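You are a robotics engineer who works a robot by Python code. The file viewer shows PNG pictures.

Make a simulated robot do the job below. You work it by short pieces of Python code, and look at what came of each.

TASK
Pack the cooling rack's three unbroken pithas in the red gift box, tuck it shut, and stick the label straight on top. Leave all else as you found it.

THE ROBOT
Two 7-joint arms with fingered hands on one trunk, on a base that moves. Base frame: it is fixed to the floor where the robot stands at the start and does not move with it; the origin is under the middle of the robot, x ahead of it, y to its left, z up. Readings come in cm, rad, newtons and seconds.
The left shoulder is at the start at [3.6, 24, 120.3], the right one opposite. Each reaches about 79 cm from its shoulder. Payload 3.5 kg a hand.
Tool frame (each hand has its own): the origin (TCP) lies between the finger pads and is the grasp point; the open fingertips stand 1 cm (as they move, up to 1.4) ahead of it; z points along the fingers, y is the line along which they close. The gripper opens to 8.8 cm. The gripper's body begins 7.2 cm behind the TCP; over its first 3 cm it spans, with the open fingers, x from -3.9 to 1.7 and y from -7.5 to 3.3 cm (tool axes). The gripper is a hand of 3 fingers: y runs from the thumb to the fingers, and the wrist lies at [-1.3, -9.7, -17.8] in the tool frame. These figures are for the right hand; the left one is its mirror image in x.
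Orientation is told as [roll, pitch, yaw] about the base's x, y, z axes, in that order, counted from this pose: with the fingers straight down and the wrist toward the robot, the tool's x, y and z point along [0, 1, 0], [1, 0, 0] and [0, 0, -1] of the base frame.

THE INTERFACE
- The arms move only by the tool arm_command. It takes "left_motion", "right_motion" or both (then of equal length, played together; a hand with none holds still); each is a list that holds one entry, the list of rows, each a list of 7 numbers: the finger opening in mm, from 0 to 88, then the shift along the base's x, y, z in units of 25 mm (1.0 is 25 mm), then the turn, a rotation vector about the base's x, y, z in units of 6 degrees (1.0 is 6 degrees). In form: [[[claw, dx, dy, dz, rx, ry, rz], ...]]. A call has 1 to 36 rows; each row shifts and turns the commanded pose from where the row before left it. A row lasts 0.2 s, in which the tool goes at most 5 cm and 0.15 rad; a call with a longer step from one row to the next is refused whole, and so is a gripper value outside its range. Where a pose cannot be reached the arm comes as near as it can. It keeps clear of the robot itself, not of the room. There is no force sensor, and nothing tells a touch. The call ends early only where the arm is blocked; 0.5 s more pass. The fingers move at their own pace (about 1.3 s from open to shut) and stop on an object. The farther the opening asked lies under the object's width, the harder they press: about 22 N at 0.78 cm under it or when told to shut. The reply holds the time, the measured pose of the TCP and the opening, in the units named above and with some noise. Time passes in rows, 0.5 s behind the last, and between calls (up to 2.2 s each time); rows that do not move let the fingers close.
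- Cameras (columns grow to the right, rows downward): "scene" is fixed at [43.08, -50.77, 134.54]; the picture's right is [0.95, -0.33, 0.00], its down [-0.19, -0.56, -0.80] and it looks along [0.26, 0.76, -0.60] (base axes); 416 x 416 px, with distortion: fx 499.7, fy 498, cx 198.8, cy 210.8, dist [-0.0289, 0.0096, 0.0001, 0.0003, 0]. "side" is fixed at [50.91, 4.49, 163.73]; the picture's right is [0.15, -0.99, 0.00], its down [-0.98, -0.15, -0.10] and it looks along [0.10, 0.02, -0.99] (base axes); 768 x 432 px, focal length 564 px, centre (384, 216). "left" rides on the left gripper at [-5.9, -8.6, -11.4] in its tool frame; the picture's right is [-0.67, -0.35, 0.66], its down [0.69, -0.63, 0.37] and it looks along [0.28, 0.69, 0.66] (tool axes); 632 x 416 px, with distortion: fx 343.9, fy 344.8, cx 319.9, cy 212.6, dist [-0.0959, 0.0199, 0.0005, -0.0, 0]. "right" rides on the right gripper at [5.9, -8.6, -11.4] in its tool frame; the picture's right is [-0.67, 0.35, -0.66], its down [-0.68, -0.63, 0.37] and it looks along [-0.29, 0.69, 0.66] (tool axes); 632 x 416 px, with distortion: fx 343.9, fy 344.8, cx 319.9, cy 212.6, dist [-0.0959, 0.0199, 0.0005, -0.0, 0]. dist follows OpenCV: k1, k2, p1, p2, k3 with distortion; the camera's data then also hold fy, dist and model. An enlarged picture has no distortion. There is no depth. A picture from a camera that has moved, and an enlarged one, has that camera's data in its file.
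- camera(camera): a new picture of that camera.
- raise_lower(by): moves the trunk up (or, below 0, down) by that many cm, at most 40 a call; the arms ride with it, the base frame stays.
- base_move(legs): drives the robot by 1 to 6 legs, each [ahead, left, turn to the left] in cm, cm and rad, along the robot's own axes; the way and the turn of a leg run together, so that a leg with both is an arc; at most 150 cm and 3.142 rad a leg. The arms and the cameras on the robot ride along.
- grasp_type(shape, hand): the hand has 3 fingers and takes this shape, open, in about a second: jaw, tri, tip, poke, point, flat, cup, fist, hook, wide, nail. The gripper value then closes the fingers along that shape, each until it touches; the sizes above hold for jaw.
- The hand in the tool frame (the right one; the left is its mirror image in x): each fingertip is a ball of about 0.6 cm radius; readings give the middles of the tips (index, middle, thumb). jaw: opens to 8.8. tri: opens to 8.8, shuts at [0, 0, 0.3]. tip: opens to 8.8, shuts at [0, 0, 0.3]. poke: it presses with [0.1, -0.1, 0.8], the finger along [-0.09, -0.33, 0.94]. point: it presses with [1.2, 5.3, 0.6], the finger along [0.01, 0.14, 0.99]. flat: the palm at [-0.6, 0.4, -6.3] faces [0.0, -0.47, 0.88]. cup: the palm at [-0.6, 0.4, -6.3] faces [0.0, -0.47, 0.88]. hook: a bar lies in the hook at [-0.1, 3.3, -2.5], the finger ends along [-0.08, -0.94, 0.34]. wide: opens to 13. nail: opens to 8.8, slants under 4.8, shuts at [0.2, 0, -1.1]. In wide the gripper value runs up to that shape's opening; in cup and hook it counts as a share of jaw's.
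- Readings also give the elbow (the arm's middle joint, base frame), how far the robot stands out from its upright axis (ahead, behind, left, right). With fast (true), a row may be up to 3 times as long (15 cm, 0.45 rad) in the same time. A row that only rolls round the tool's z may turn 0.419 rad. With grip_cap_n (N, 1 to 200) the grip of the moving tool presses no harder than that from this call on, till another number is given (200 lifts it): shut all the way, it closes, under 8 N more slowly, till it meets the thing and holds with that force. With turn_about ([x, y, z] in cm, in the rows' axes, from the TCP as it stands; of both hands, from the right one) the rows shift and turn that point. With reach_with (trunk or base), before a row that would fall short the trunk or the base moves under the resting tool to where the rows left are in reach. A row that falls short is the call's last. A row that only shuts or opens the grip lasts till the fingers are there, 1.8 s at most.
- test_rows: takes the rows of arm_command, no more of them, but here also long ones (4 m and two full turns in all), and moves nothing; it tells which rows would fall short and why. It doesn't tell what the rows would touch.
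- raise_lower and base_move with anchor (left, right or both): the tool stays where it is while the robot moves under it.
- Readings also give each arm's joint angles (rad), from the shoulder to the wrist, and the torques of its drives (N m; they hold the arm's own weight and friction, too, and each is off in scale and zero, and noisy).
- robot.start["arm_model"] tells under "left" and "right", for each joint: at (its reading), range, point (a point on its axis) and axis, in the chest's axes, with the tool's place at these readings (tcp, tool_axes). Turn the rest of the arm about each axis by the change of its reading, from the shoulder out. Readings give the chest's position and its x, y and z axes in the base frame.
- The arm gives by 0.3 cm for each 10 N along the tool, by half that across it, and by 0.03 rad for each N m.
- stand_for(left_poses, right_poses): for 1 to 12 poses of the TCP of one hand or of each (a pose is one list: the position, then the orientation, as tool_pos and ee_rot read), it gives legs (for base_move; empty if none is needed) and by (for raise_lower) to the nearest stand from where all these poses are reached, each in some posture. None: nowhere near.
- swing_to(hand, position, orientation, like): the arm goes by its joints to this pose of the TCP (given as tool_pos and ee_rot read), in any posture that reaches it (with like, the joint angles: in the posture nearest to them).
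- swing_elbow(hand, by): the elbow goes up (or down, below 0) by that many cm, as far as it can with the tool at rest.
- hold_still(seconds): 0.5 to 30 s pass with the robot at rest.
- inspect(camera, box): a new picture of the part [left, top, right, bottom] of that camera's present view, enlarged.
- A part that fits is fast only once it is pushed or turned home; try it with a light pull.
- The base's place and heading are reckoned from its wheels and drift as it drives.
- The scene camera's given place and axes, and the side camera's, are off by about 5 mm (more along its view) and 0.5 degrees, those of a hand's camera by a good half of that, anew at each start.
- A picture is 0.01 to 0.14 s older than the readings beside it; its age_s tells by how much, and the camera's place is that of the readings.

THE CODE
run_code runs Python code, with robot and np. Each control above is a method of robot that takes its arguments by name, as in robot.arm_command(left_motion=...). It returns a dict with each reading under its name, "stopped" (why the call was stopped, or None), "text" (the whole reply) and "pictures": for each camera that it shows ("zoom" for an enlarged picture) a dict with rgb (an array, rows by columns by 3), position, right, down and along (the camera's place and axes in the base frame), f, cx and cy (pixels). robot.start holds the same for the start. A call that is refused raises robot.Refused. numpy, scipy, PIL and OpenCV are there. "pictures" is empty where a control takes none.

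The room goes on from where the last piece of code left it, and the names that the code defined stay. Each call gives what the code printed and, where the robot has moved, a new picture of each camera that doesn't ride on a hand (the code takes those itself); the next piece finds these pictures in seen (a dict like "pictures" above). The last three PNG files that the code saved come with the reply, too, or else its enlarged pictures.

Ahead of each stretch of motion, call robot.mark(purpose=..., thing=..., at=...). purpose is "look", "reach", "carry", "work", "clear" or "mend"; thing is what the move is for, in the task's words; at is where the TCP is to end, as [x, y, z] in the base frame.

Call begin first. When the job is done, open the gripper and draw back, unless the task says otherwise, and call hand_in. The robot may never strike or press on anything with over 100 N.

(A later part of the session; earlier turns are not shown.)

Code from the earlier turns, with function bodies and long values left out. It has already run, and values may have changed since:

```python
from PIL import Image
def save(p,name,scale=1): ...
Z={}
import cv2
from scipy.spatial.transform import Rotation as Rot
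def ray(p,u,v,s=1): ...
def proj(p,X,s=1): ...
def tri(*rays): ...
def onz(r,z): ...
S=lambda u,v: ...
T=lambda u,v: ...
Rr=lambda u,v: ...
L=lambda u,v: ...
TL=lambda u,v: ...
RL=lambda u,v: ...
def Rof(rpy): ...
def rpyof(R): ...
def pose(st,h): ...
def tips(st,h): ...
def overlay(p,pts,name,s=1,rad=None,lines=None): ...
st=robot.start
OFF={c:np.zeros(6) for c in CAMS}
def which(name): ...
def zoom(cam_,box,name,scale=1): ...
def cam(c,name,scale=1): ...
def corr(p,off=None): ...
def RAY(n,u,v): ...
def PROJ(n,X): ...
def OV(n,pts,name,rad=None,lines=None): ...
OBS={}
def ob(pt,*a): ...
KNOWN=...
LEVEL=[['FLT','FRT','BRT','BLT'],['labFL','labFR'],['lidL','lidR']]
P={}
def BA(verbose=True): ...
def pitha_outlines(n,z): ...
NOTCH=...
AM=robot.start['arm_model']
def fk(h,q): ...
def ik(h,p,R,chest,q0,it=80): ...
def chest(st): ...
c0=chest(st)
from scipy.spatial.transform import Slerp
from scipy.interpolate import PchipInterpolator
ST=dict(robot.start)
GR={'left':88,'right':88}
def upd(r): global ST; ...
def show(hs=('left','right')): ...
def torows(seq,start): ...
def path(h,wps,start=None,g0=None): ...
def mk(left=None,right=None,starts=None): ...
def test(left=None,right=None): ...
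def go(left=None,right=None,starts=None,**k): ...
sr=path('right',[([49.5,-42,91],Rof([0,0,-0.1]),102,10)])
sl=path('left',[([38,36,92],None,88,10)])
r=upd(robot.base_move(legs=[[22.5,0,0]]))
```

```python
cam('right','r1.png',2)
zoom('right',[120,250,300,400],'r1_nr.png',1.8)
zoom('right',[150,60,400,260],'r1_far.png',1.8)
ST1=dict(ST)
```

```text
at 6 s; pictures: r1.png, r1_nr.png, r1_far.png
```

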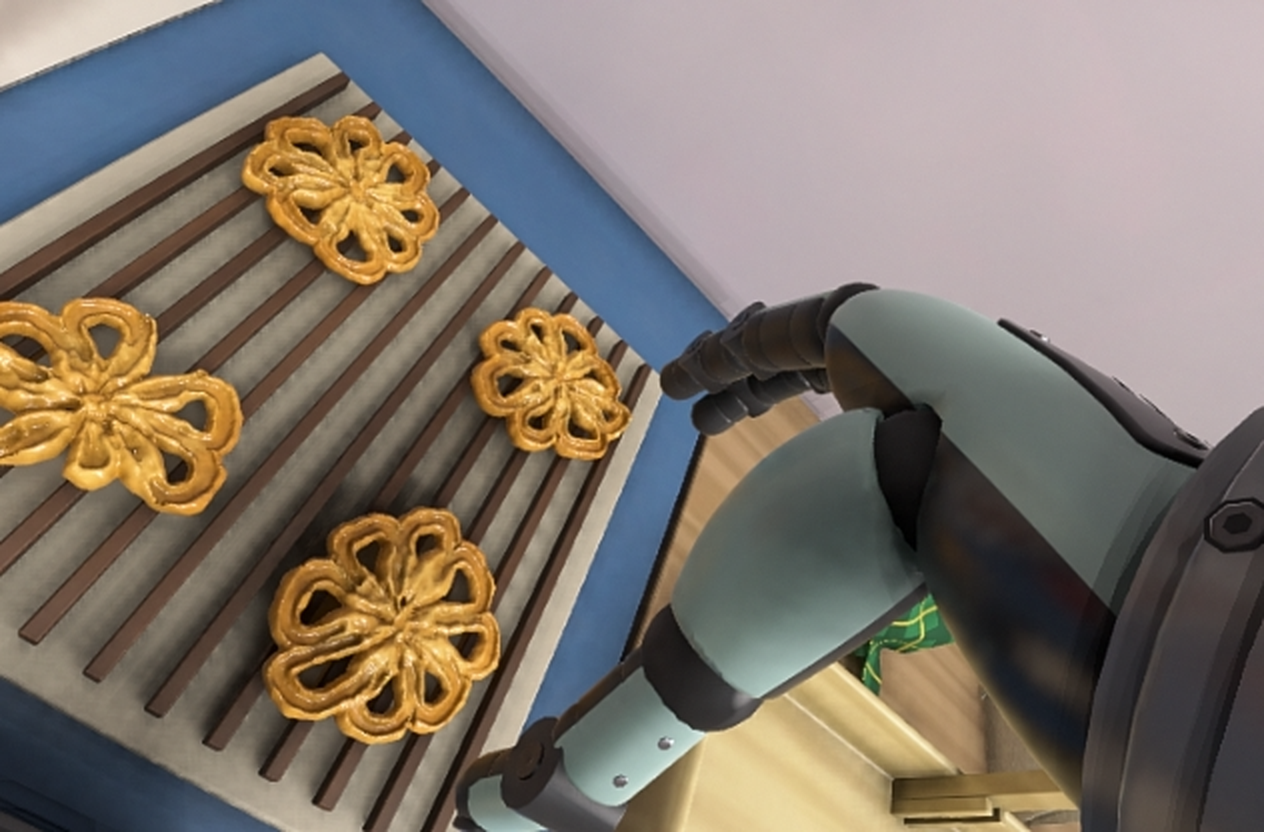

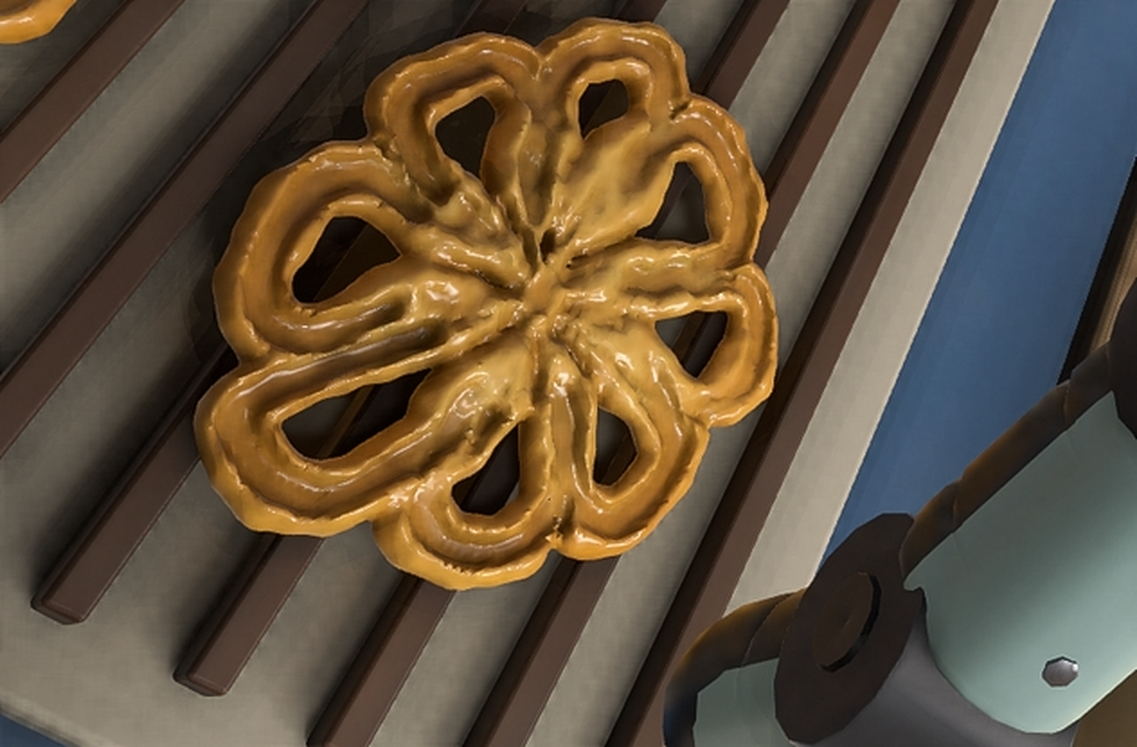

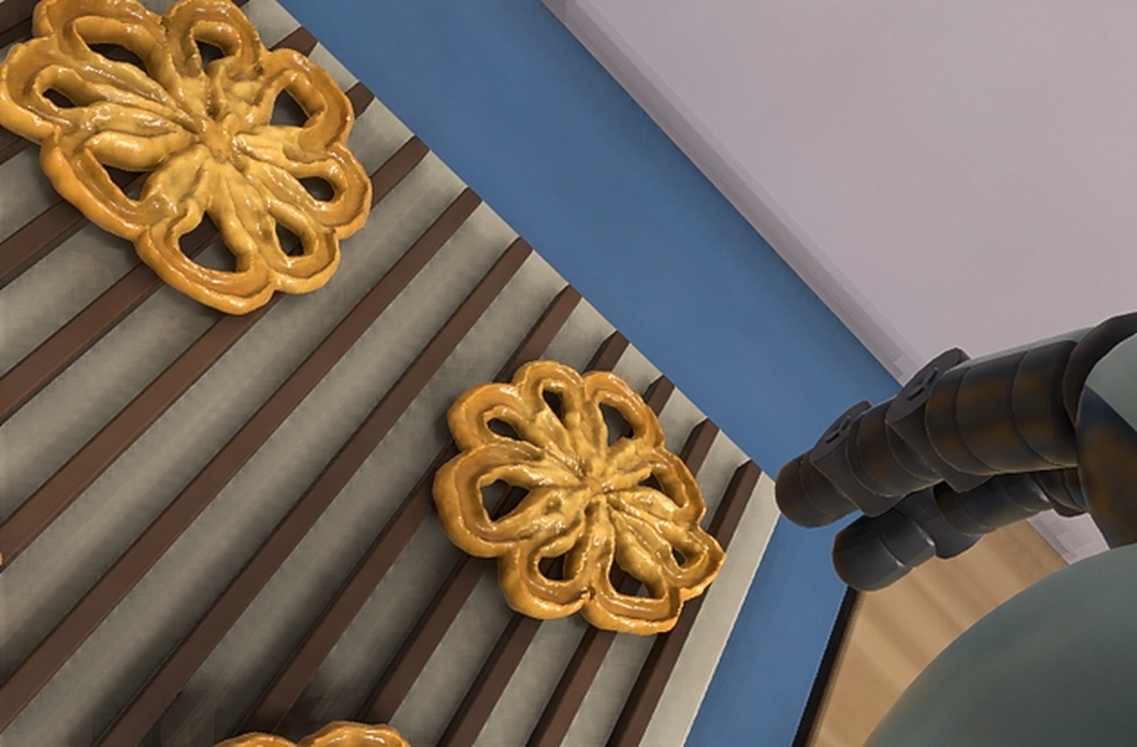

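```python
zoom('side',[110,95,200,215],'t_lh1.png',2)
zoom('scene',[95,55,190,140],'s_lh1.png',2)
OV('t_lh1.png',tips(ST,'left'),'t_lh1.png',0.6);OV('s_lh1.png',tips(ST,'left'),'s_lh1.png',0.6)
print(PROJ('t_lh1.png',tips(ST,'left')),PROJ('s_lh1.png',tips(ST,'left')))
print(PROJ('r1.png',tips(ST,'right')))
```

```text
[[853.71 210.09]
 [779.1  195.95]
 [711.25 742.98]] [[659.07 631.3 ]
 [643.85 605.  ]
 [209.9  682.02]]
[[679.02 374.75]
 [711.59 411.41]
 [491.43 794.18]]
at 6 s; pictures: t_lh1.png, s_lh1.png
```

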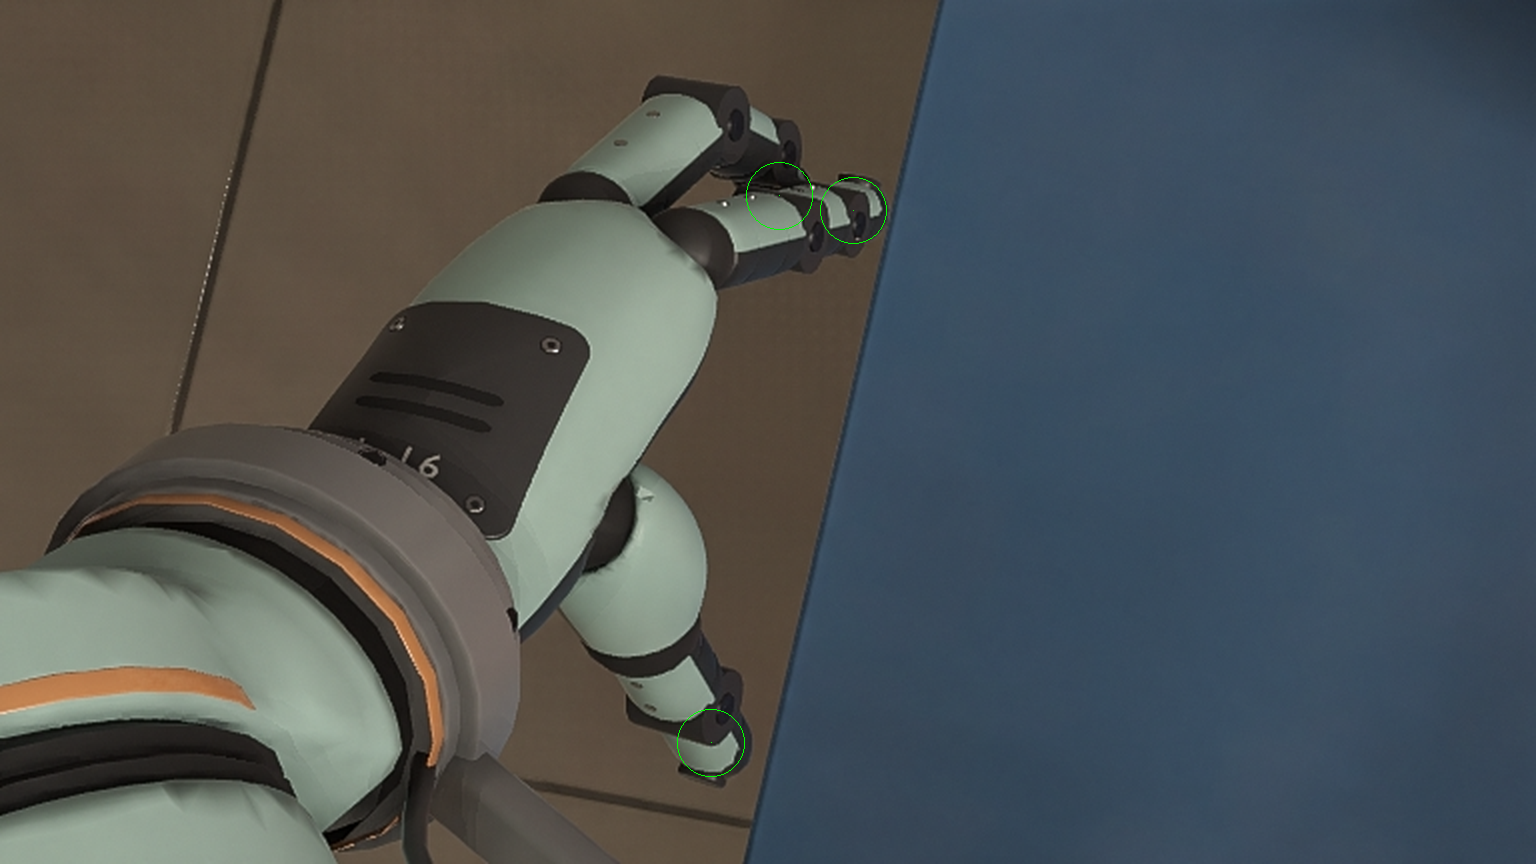

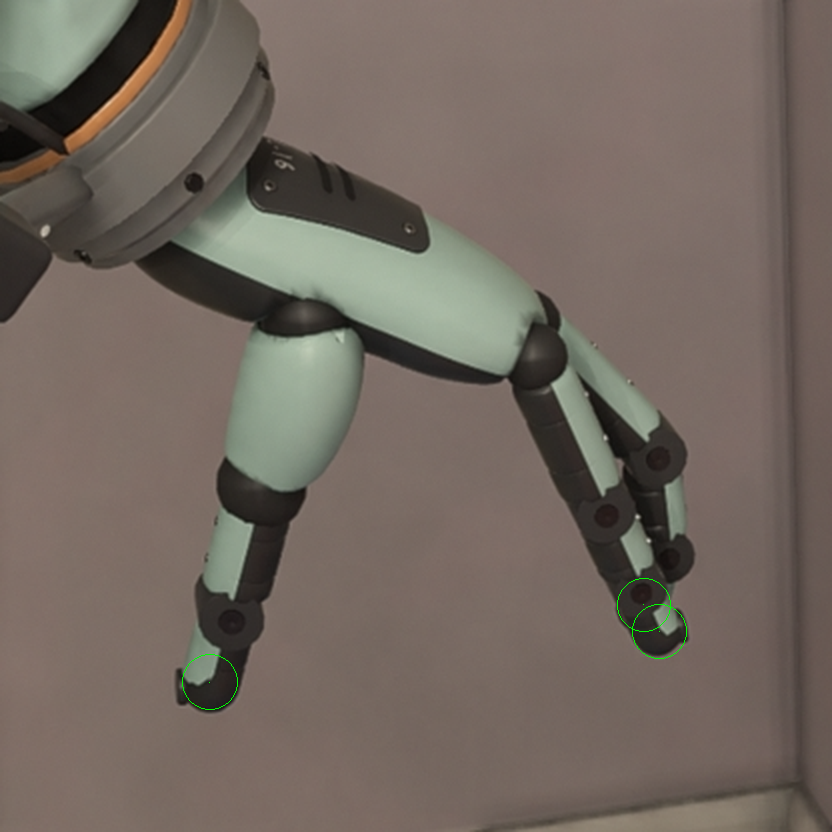

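```python
tl=tips(ST,'left'); tr=tips(ST,'right')
KNOWN+=[('t_lh1.png',855,208,tl[0]),('t_lh1.png',714,746,tl[2]),('s_lh1.png',658,632,tl[0]),('s_lh1.png',210,685,tl[2]),('r1.png',681,378,tr[0]),('r1.png',712,414,tr[1]),('r1.png',489,797,tr[2])]
ob('NRc',('r1_nr.png',540,292),('t_p_near.png',1160,497))
ob('NRn',('r1_nr.png',557,528),('t_p_near.png',1268,668),('r_p.png',527,405))
ob('FLc',('r1_far.png',215,141),('t_p_far.png',437,360))
ob('FRc',('r1_far.png',601,468),('t_p_far.png',1190,500))
ob('bar8',('r1_nr.png',84,614),('t_p_near.png',928,834))
ob('bar12',('r1_far.png',761,467),('t_p_far.png',1503,192))
ob('bar6',('r1_far.png',481,197),('t_p_far.png',785,70))
ob('rackFL',('r1.png',321,52),('t0',606,33))
LEVEL.append(['bar8','bar12','bar6'])
BA()
```

```text
scene [-0.39  0.09 -0.04] [ 0.75 -0.36  0.25]
side [ 0.01 -0.   -0.37] [0.   0.32 0.06]
left [-0.27  0.03 -0.14] [ 0.1  -0.12 -0.03]
right [0.22 0.16 0.01] [-0.06 -0.09  0.05]
FLT [54.64 18.58 82.58]
FRT [53.92 -4.62 82.63]
BRT [69.28 -4.98 82.59]
BLT [69.84 18.21 82.56]
FRB [53.93 -4.59 76.27]
lidL [69.91 17.03 97.3 ]
lidR [69.35 -3.76 97.33]
wingR [69.21 -9.16 94.81]
wingL [70.05 22.44 94.9 ]
flapL [ 70.02  15.62 102.65]
inBL [69.6  17.38 76.45]
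tabC [50.7  41.39 76.  ]
labFL [ 60.28 -32.16  83.41]
labFR [ 60.1  -39.78  83.41]
bar [ 51.33 -30.88  83.08]
c1 [ 81.83 -15.15  83.96]
c2 [ 78.55 -14.93  79.38]
c3 [ 78.59 -10.97  79.45]
c4 [ 81.64 -11.06  84.28]
NRc [ 72.6  -42.93  78.33]
NRn [ 70.02 -44.92  78.32]
FLc [ 87.63 -31.26  78.14]
FRc [ 86.85 -43.32  78.99]
bar8 [ 66.73 -40.23  77.39]
bar12 [ 93.55 -48.84  77.38]
bar6 [ 93.81 -36.79  77.39]
rackFL [ 94.24 -25.19  77.64]
  res ('BRT', 's_box.png', array([-0.15,  0.12]))
  res ('c1', 'r_card.png', array([-0.14,  0.28]))
  res ('FRc', 'r1_far.png', array([-0.24, -0.  ]))
  res ('rackFL', 'r1.png', array([ 0.33, -0.04]))
  res ('known', 'r0.png', array([-0.01,  0.22]))
at 6 s; pictures: none, as the robot has not moved
```

```python
OBS['FRc']=[('r1_far.png',598,490),('t_p_far.png',1190,500)]; OBS.pop('rackFL'); BA(False); print(P['FRc'])
G={}
for k,i in(('NR',1),('FL',0),('FR',1)):
    n,uv=NOTCH[k]; X=np.array([onz(RAY(n,*a),78.2) for a in uv]); d=X[i]-X[i+4]
    G[k]=((X[i]+X[i+4])/2,np.arctan2(d[1],d[0]),X.mean(0)); print(k,G[k])
c,yaw,_=G['NR']; Rg=Rof([0,0,yaw])
s=path('right',[([c[0]-0.05,c[1],82],Rg,102,4),([c[0]-0.05,c[1],78.6],Rg,102,4)])
test(right=s); go(right=s)
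print(tips(ST,'right'))
cam('right','r2.png',2)
```

```text
[ 87.39 -44.02  77.76]
NR (array([ 72.94, -42.98,  78.2 ]), np.float64(-0.12029290452008791), array([ 72.77, -42.93,  78.2 ]))
FL (array([ 87.53, -30.95,  78.2 ]), np.float64(0.16383777320668128), array([ 87.38, -31.07,  78.2 ]))
FR (array([ 86.86, -43.81,  78.2 ]), np.float64(-0.3455531634952653), array([ 87.03, -43.76,  78.2 ]))
right_motion 8 max step 3.13 max turn 0.005
every row is in reach
right fingertips at the last pose, as now bent (base frame): [[78.5, -43.0, 78.8], [78.4, -44.4, 78.7], [67.2, -42.2, 78.9]]
right err [-0.04  0.1   0.03] [-0.04  0.12 -0.1 ]
right [72.85, -42.88, 78.63] [-0.001, 0.002, -0.122] w 10.28 q [ 0.26  0.48  0.18  1.48  0.8  -1.28  0.35] elb [34.97, -38.04, 94.58] tips [[0.54, 5.61, -0.13], [-0.93, 5.7, -0.02], [0.0, -5.71, -0.25]]
t 8.4 stopped None chest [22.41, -0.1, 120.45] [0.9965, -0.005, -0.083] base [22.77, -0.03, -0.009]
[[ 78.48 -43.03  78.75]
 [ 78.39 -44.5   78.64]
 [ 67.18 -42.18  78.89]]
at 8 s; pictures: scene, side, r2.png
```

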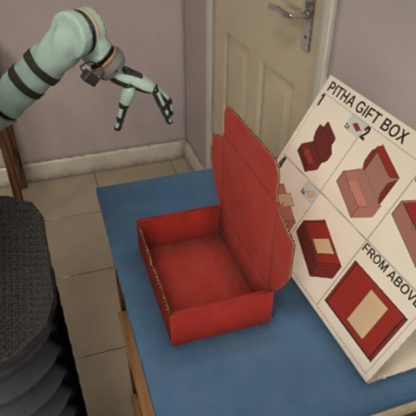

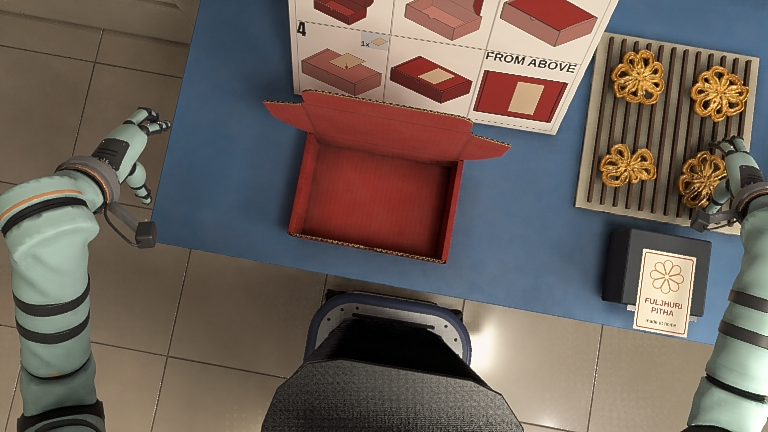

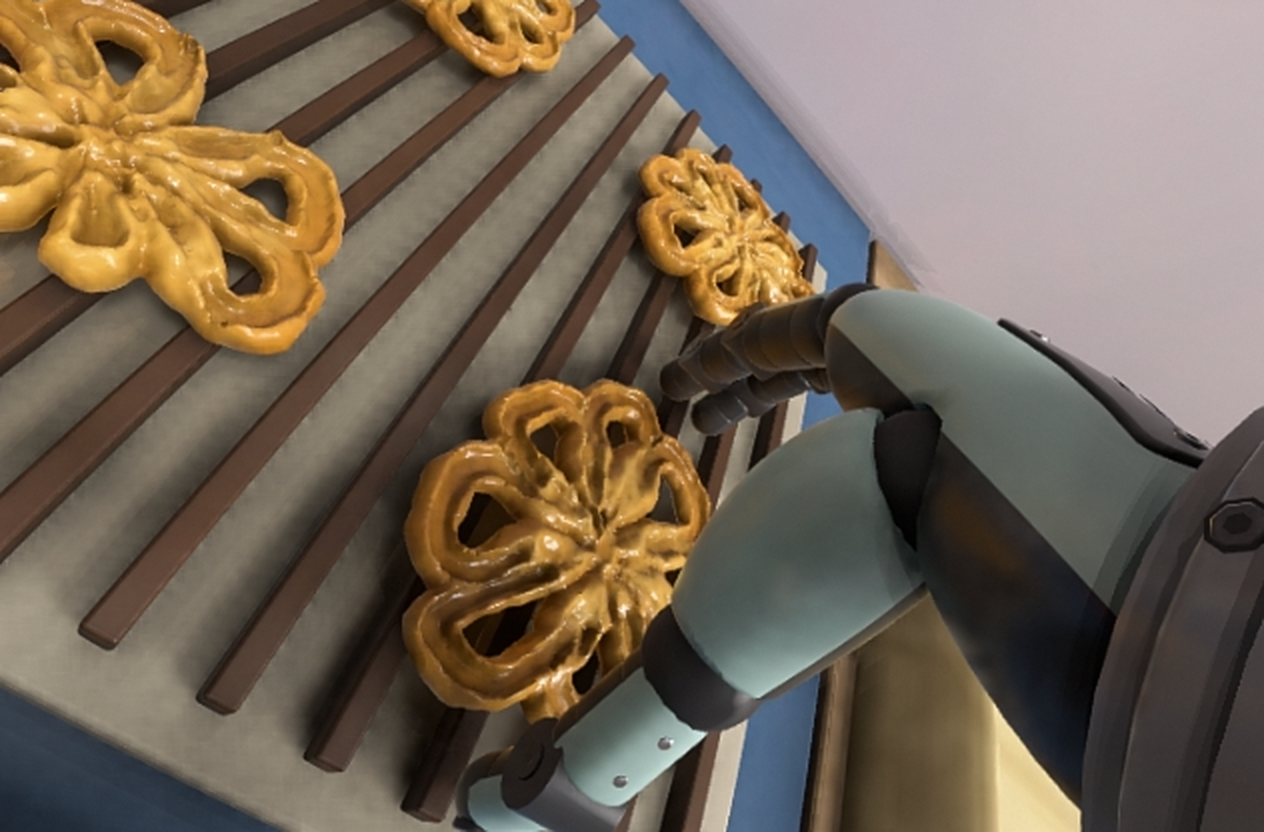

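```python
ob('NRc',('r2.png',604,545)); ob('bar8',('r2.png',346,764)); ob('bar6',('r2.png',634,42)); ob('bar12',('r2.png',817,249))
OBS['FRc']=[('r1_far.png',599,478),('t_p_far.png',1190,500),('r2.png',742,233)]
BA(False); print([ (k,P[k]) for k in('NRc','bar8','bar6','bar12','FRc','FLc')])
if abs(P['bar8'][2]-77.39)<0.15:
    zg=P['bar8'][2]+0.66+0.23
    s=path('right',[([c[0]-0.1,c[1]+0.1,zg],Rg,96,2)])+[([c[0]-0.1,c[1]+0.1,zg],Rg,60)]*4
    go(right=s,grip_cap_n=3); print(tips(ST,'right'))
    cam('right','r3.png',2)
```

```text
[('NRc', array([ 72.44, -42.7 ,  79.  ])), ('bar8', array([ 66.75, -40.24,  77.6 ])), ('bar6', array([ 93.76, -36.81,  77.59])), ('bar12', array([ 93.51, -48.85,  77.6 ])), ('FRc', array([ 87.05, -43.73,  78.64])), ('FLc', array([ 87.64, -31.32,  78.2 ]))]
at 8 s; pictures: none, as the robot has not moved
```

```python
zoom('right',[190,180,370,370],'r2_nr.png',2)
zoom('right',[20,280,250,416],'r2_bars.png',2)
for n in ['NRc','bar8','bar6','bar12']:
    print(n,tri(*[RAY(*o) for o in OBS[n]]))
print(OFF)
```

```text
NRc (array([ 72.45, -42.72,  79.  ]), [0.07, 0.05, 0.06])
bar8 (array([ 66.74, -40.2 ,  77.73]), [0.06, 0.05, 0.11])
bar6 (array([ 93.75, -36.81,  77.59]), [0.07, 0.03, 0.04])
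bar12 (array([ 93.48, -48.84,  77.6 ]), [0.09, 0.04, 0.05])
{'scene': array([-0.44,  0.06, -0.09,  0.01, -0.01,  0.  ]), 'side': array([-0.11,  0.04, -0.43,  0.  ,  0.01,  0.  ]), 'left': array([-0.28,  0.03, -0.16,  0.  , -0.  , -0.  ]), 'right': array([ 0.15,  0.17, -0.01, -0.  ,  0.  ,  0.  ])}
at 8 s; pictures: r2_nr.png, r2_bars.png
```

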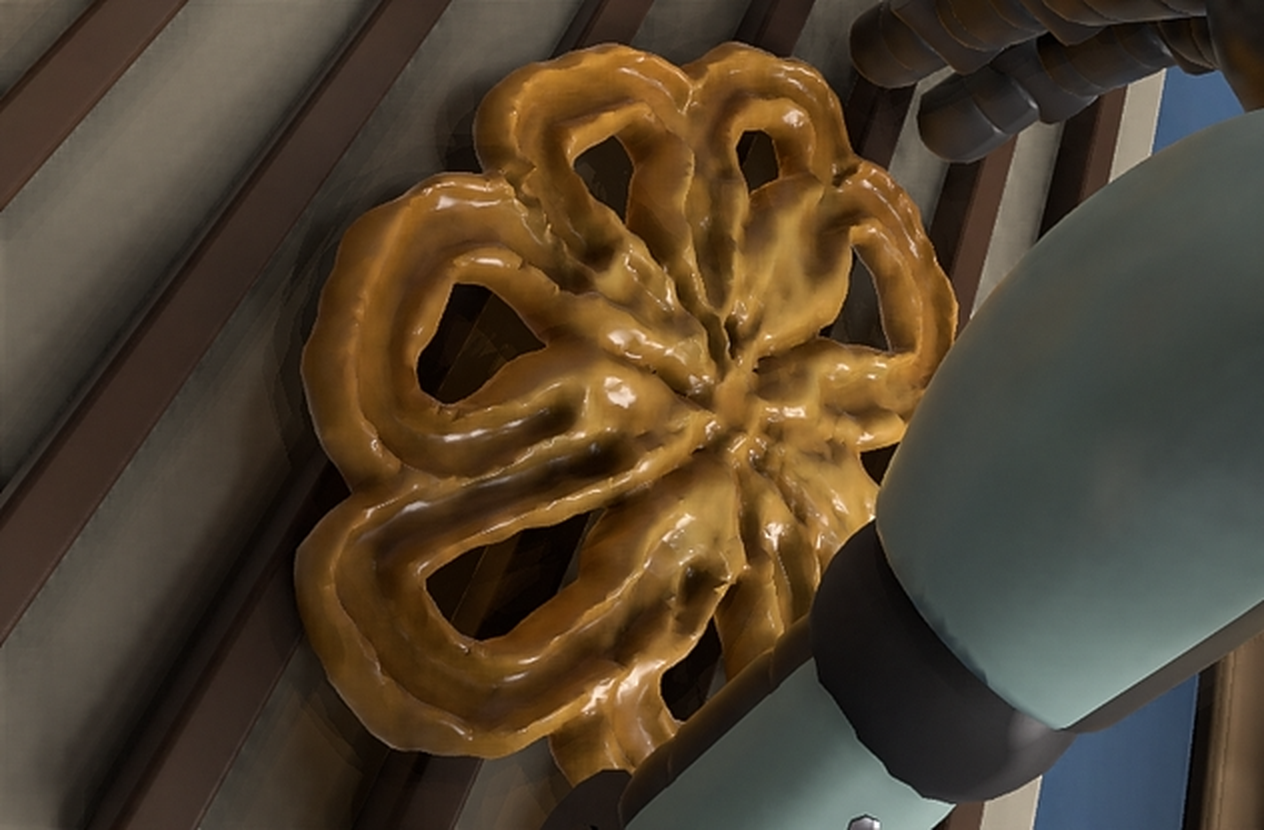

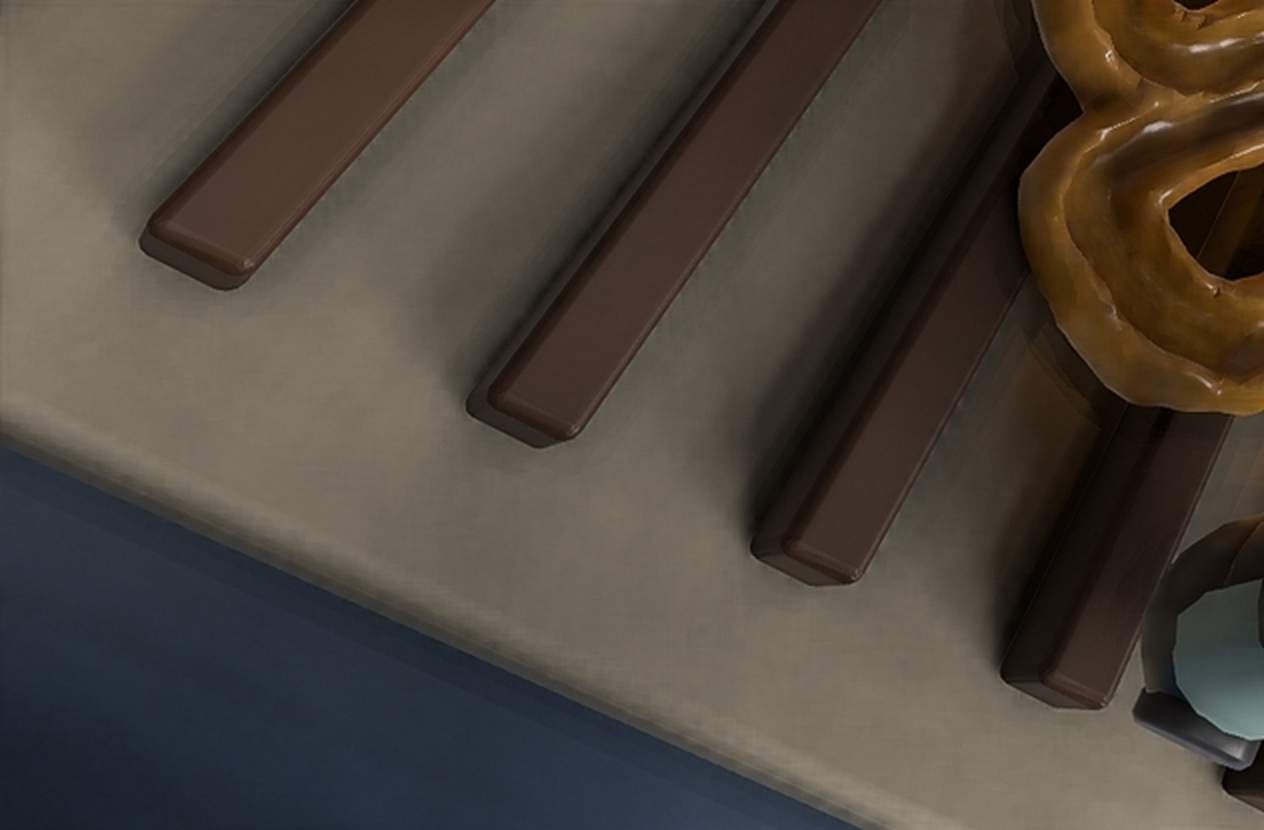

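```python
OBS['bar8']=[('r1_nr.png',84,614),('t_p_near.png',928,834),('r2_bars.png',860,574)]
OBS['NRc']=[('r1_nr.png',540,292),('t_p_near.png',1160,497),('r2_nr.png',733,398)]
ob('NRn2',('r2_nr.png',846,177),('r1_nr.png',680,113),('t_p_near.png',1208,266))
ob('NRn3',('r2_nr.png',691,88),('r1_nr.png',540,68),('t_p_near.png',1065,290))
BA(False); print([ (k,P[k]) for k in('NRc','NRn','NRn2','NRn3','bar8','bar6','bar12','FRc','FLc','FRT','FRB','labFL')])
ZB=P['bar8'][2]
for k,i in(('NR',1),('FL',0),('FR',1)):
    n,uv=NOTCH[k]; X=np.array([onz(RAY(n,*a),ZB+0.8) for a in uv]); d=X[i]-X[i+4]
    G[k]=((X[i]+X[i+4])/2,np.arctan2(d[1],d[0]),X.mean(0)); print(k,G[k])
assert 77.4<ZB<77.9
c=G['NR'][0]; zg=ZB+0.68+0.23
s=path('right',[([c[0]-0.05,c[1]+0.05,zg],Rg,98,1)])+[([c[0]-0.05,c[1]+0.05,zg],Rg,0)]
go(right=s,grip_cap_n=3); print(tips(ST,'right'))
cam('right','r3.png',2)
```

```text
[('NRc', array([ 72.41, -42.71,  79.03])), ('NRn', array([ 69.97, -44.92,  78.54])), ('NRn2', array([ 76.44, -43.5 ,  78.36])), ('NRn3', array([ 75.57, -41.03,  78.72])), ('bar8', array([ 66.72, -40.25,  77.63])), ('bar6', array([ 93.72, -36.82,  77.63])), ('bar12', array([ 93.47, -48.86,  77.63])), ('FRc', array([ 87.01, -43.73,  78.68])), ('FLc', array([ 87.61, -31.34,  78.24])), ('FRT', array([53.92, -4.64, 82.67])), ('FRB', array([53.95, -4.63, 76.32])), ('labFL', array([ 60.25, -32.19,  83.53]))]
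NR (array([ 72.86, -42.98,  78.43]), np.float64(-0.12135439934458986), array([ 72.7 , -42.94,  78.43]))
FL (array([ 87.44, -30.97,  78.43]), np.float64(0.16304763889840984), array([ 87.3 , -31.1 ,  78.43]))
FR (array([ 86.77, -43.83,  78.43]), np.float64(-0.34673808336545636), array([ 86.94, -43.78,  78.43]))
right err [0.05 0.03 0.07] [-0.09 -0.28 -0.1 ]
right [72.86, -42.9, 78.61] [-0.001, -0.005, -0.122] w 7.82 q [ 0.26  0.48  0.18  1.48  0.8  -1.27  0.34] elb [34.5, -38.16, 94.54] tips [[0.53, 4.18, 0.31], [-0.92, 5.14, 0.12], [-0.04, -4.57, 0.24]]
t 10.1 stopped None chest [22.39, -0.08, 120.45] [0.9966, -0.005, -0.0827] base [22.77, -0.03, -0.009]
[[ 77.07 -42.88  78.32]
 [ 77.85 -44.44  78.52]
 [ 68.32 -42.38  78.35]]
at 10 s; pictures: scene, side, r3.png
```

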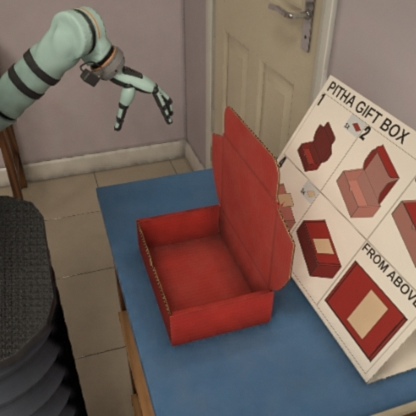

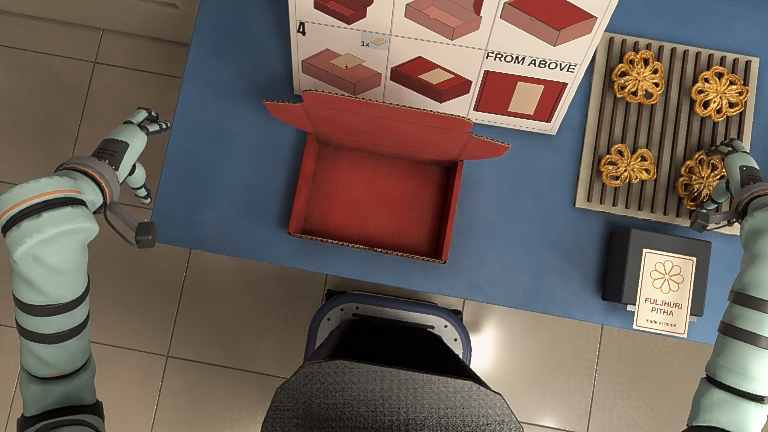

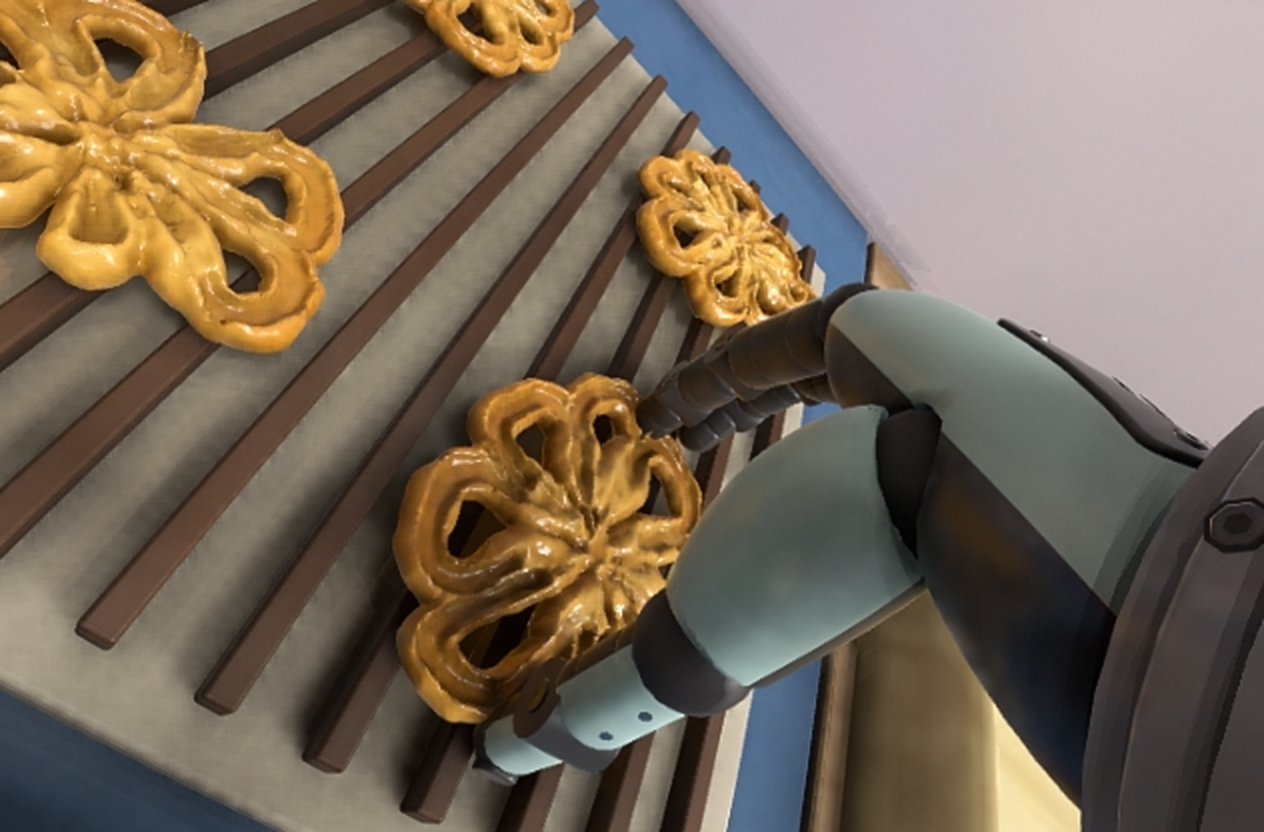

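```python
robot.mark(purpose='carry',thing='near right pitha',at=[62.6,11.1,77.5])
p,R=pose(ST,'right')
s=path('right',[(p+[0,0,3],Rg,0,3)]); go(right=s)
cam('right','r4.png',2)
s=path('right',[([68,-34,89.5],Rof([0,0,0]),0,4),([61,-16,90.5],Rof([0,0,0.15]),0,5),([61.5,6,89],Rof([0,0,0.25]),0,6),([62.4,11.1,84],Rof([0,0,0.28]),0,3),([62.4,11.1,80],None,0,3)])
test(right=s)
```

```text
right err [0.01 0.16 0.  ] [0.18 0.04 0.36]
right [72.87, -42.74, 81.61] [0.003, 0.001, -0.114] w 6.41 q [ 0.26  0.5   0.2   1.56  0.86 -1.39  0.4 ] elb [34.65, -38.61, 94.95] tips [[0.48, 3.46, 0.3], [-0.9, 4.42, 0.39], [0.01, -3.75, 0.2]]
t 11.4 stopped None chest [22.42, -0.12, 120.45] [0.9965, -0.005, -0.083] base [22.77, -0.03, -0.009]
right_motion 21 max step 4.22 max turn 0.03
every row is in reach
right fingertips at the last pose, as now bent (base frame): [[64.4, 12.0, 79.6], [65.7, 11.0, 79.6], [59.7, 10.2, 79.7]]
at 12 s; pictures: scene, side, r4.png
```

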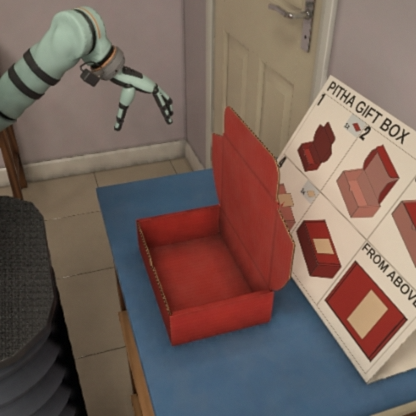

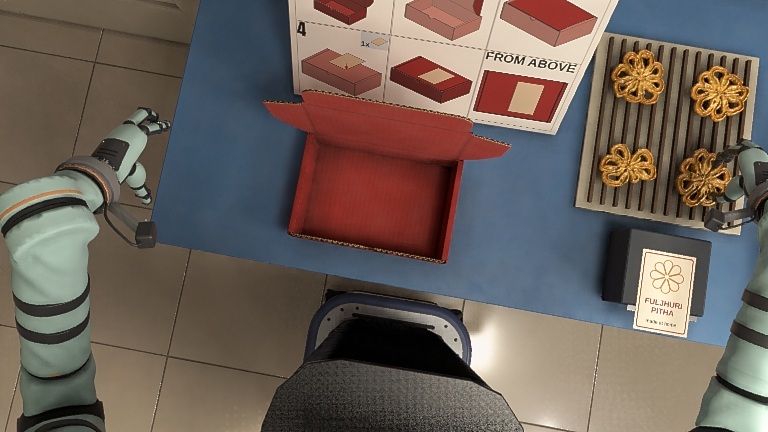

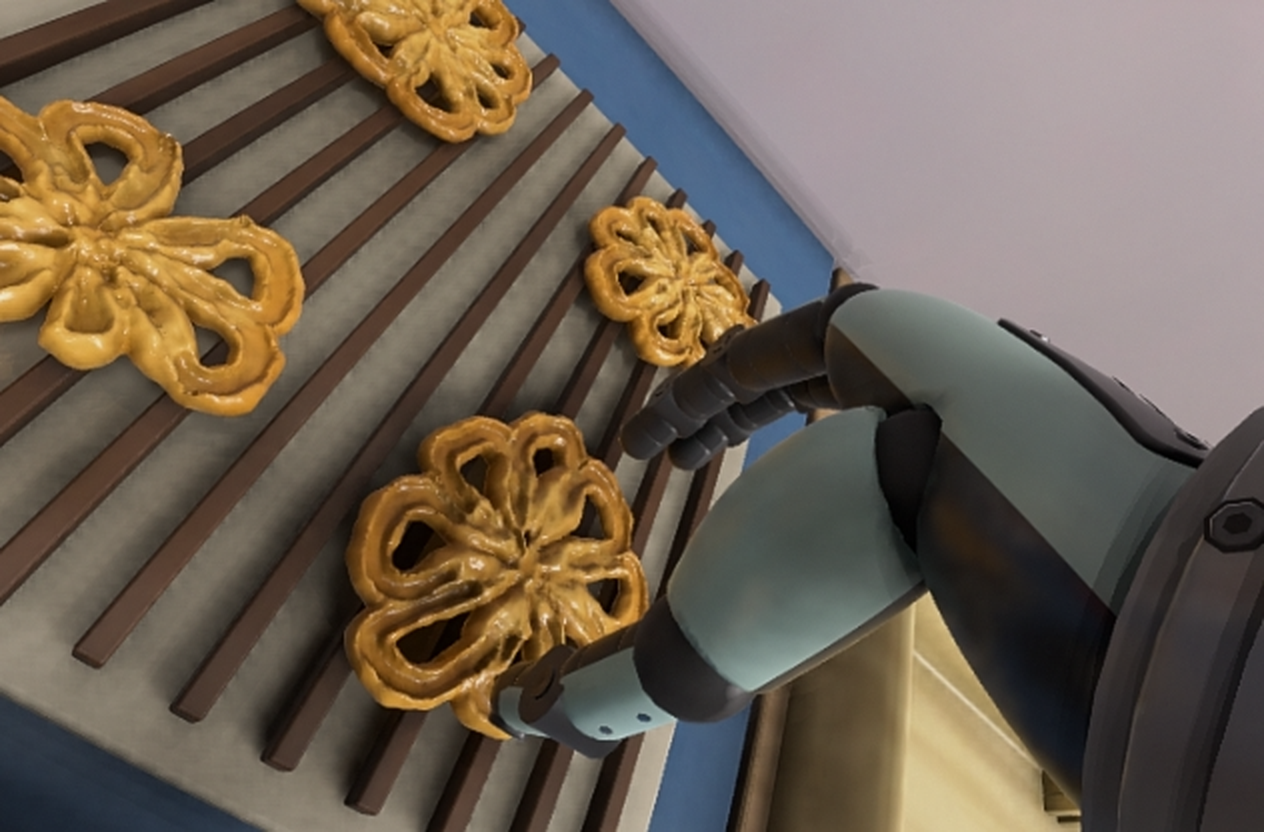

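```python
zoom('right',[160,190,340,380],'r4_nr.png',2)
zoom('side',[660,135,750,225],'t_nr2.png',1.5)
def mask_of(n,thr=(135,60)):
    hsv=cv2.cvtColor(Z[n]['rgb'],cv2.COLOR_RGB2HSV)
    m=((hsv[...,1]>thr[0])&(hsv[...,2]>thr[1])&(hsv[...,0]>12)&(hsv[...,0]<28)).astype(np.uint8)
    m=cv2.morphologyEx(m,cv2.MORPH_OPEN,np.ones((3,3),np.uint8))
    return cv2.morphologyEx(m,cv2.MORPH_CLOSE,np.ones((3,3),np.uint8))
def ortho(n,z,x0,x1,y0,y1,k=50):
    xs=np.arange(x1,x0,-1/k); ys=np.arange(y1,y0,-1/k)
    X,Y=np.meshgrid(xs,ys,indexing='ij'); uv=proj(corr(Z[n]),np.c_[X.ravel(),Y.ravel(),np.full(X.size,z)]).astype(np.float32)
    return cv2.remap(Z[n]['rgb'],uv[:,0].reshape(X.shape),uv[:,1].reshape(X.shape),cv2.INTER_CUBIC)
rows=[]
for z in (77.7,78.1,78.5):
    ims=[ortho(n,z,67.2,78.2,-48.4,-37.4,32) for n in('t_p_near.png','r1_nr.png','r2_nr.png')]
    hsv=cv2.cvtColor(ims[0],cv2.COLOR_RGB2HSV); m=((hsv[...,1]>150)&(hsv[...,2]>95)&(hsv[...,0]>12)).astype(np.uint8)
    cs,_=cv2.findContours(m,cv2.RETR_EXTERNAL,cv2.CHAIN_APPROX_NONE); cc=max(cs,key=cv2.contourArea)
    for im in ims: cv2.drawContours(im,[cc],-1,(0,255,0),1)
    rows.append(np.hstack(ims))
Image.fromarray(np.vstack(rows)).save('ortho.png')
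```

```text
at 14 s; pictures: r4_nr.png, t_nr2.png, ortho.png
```

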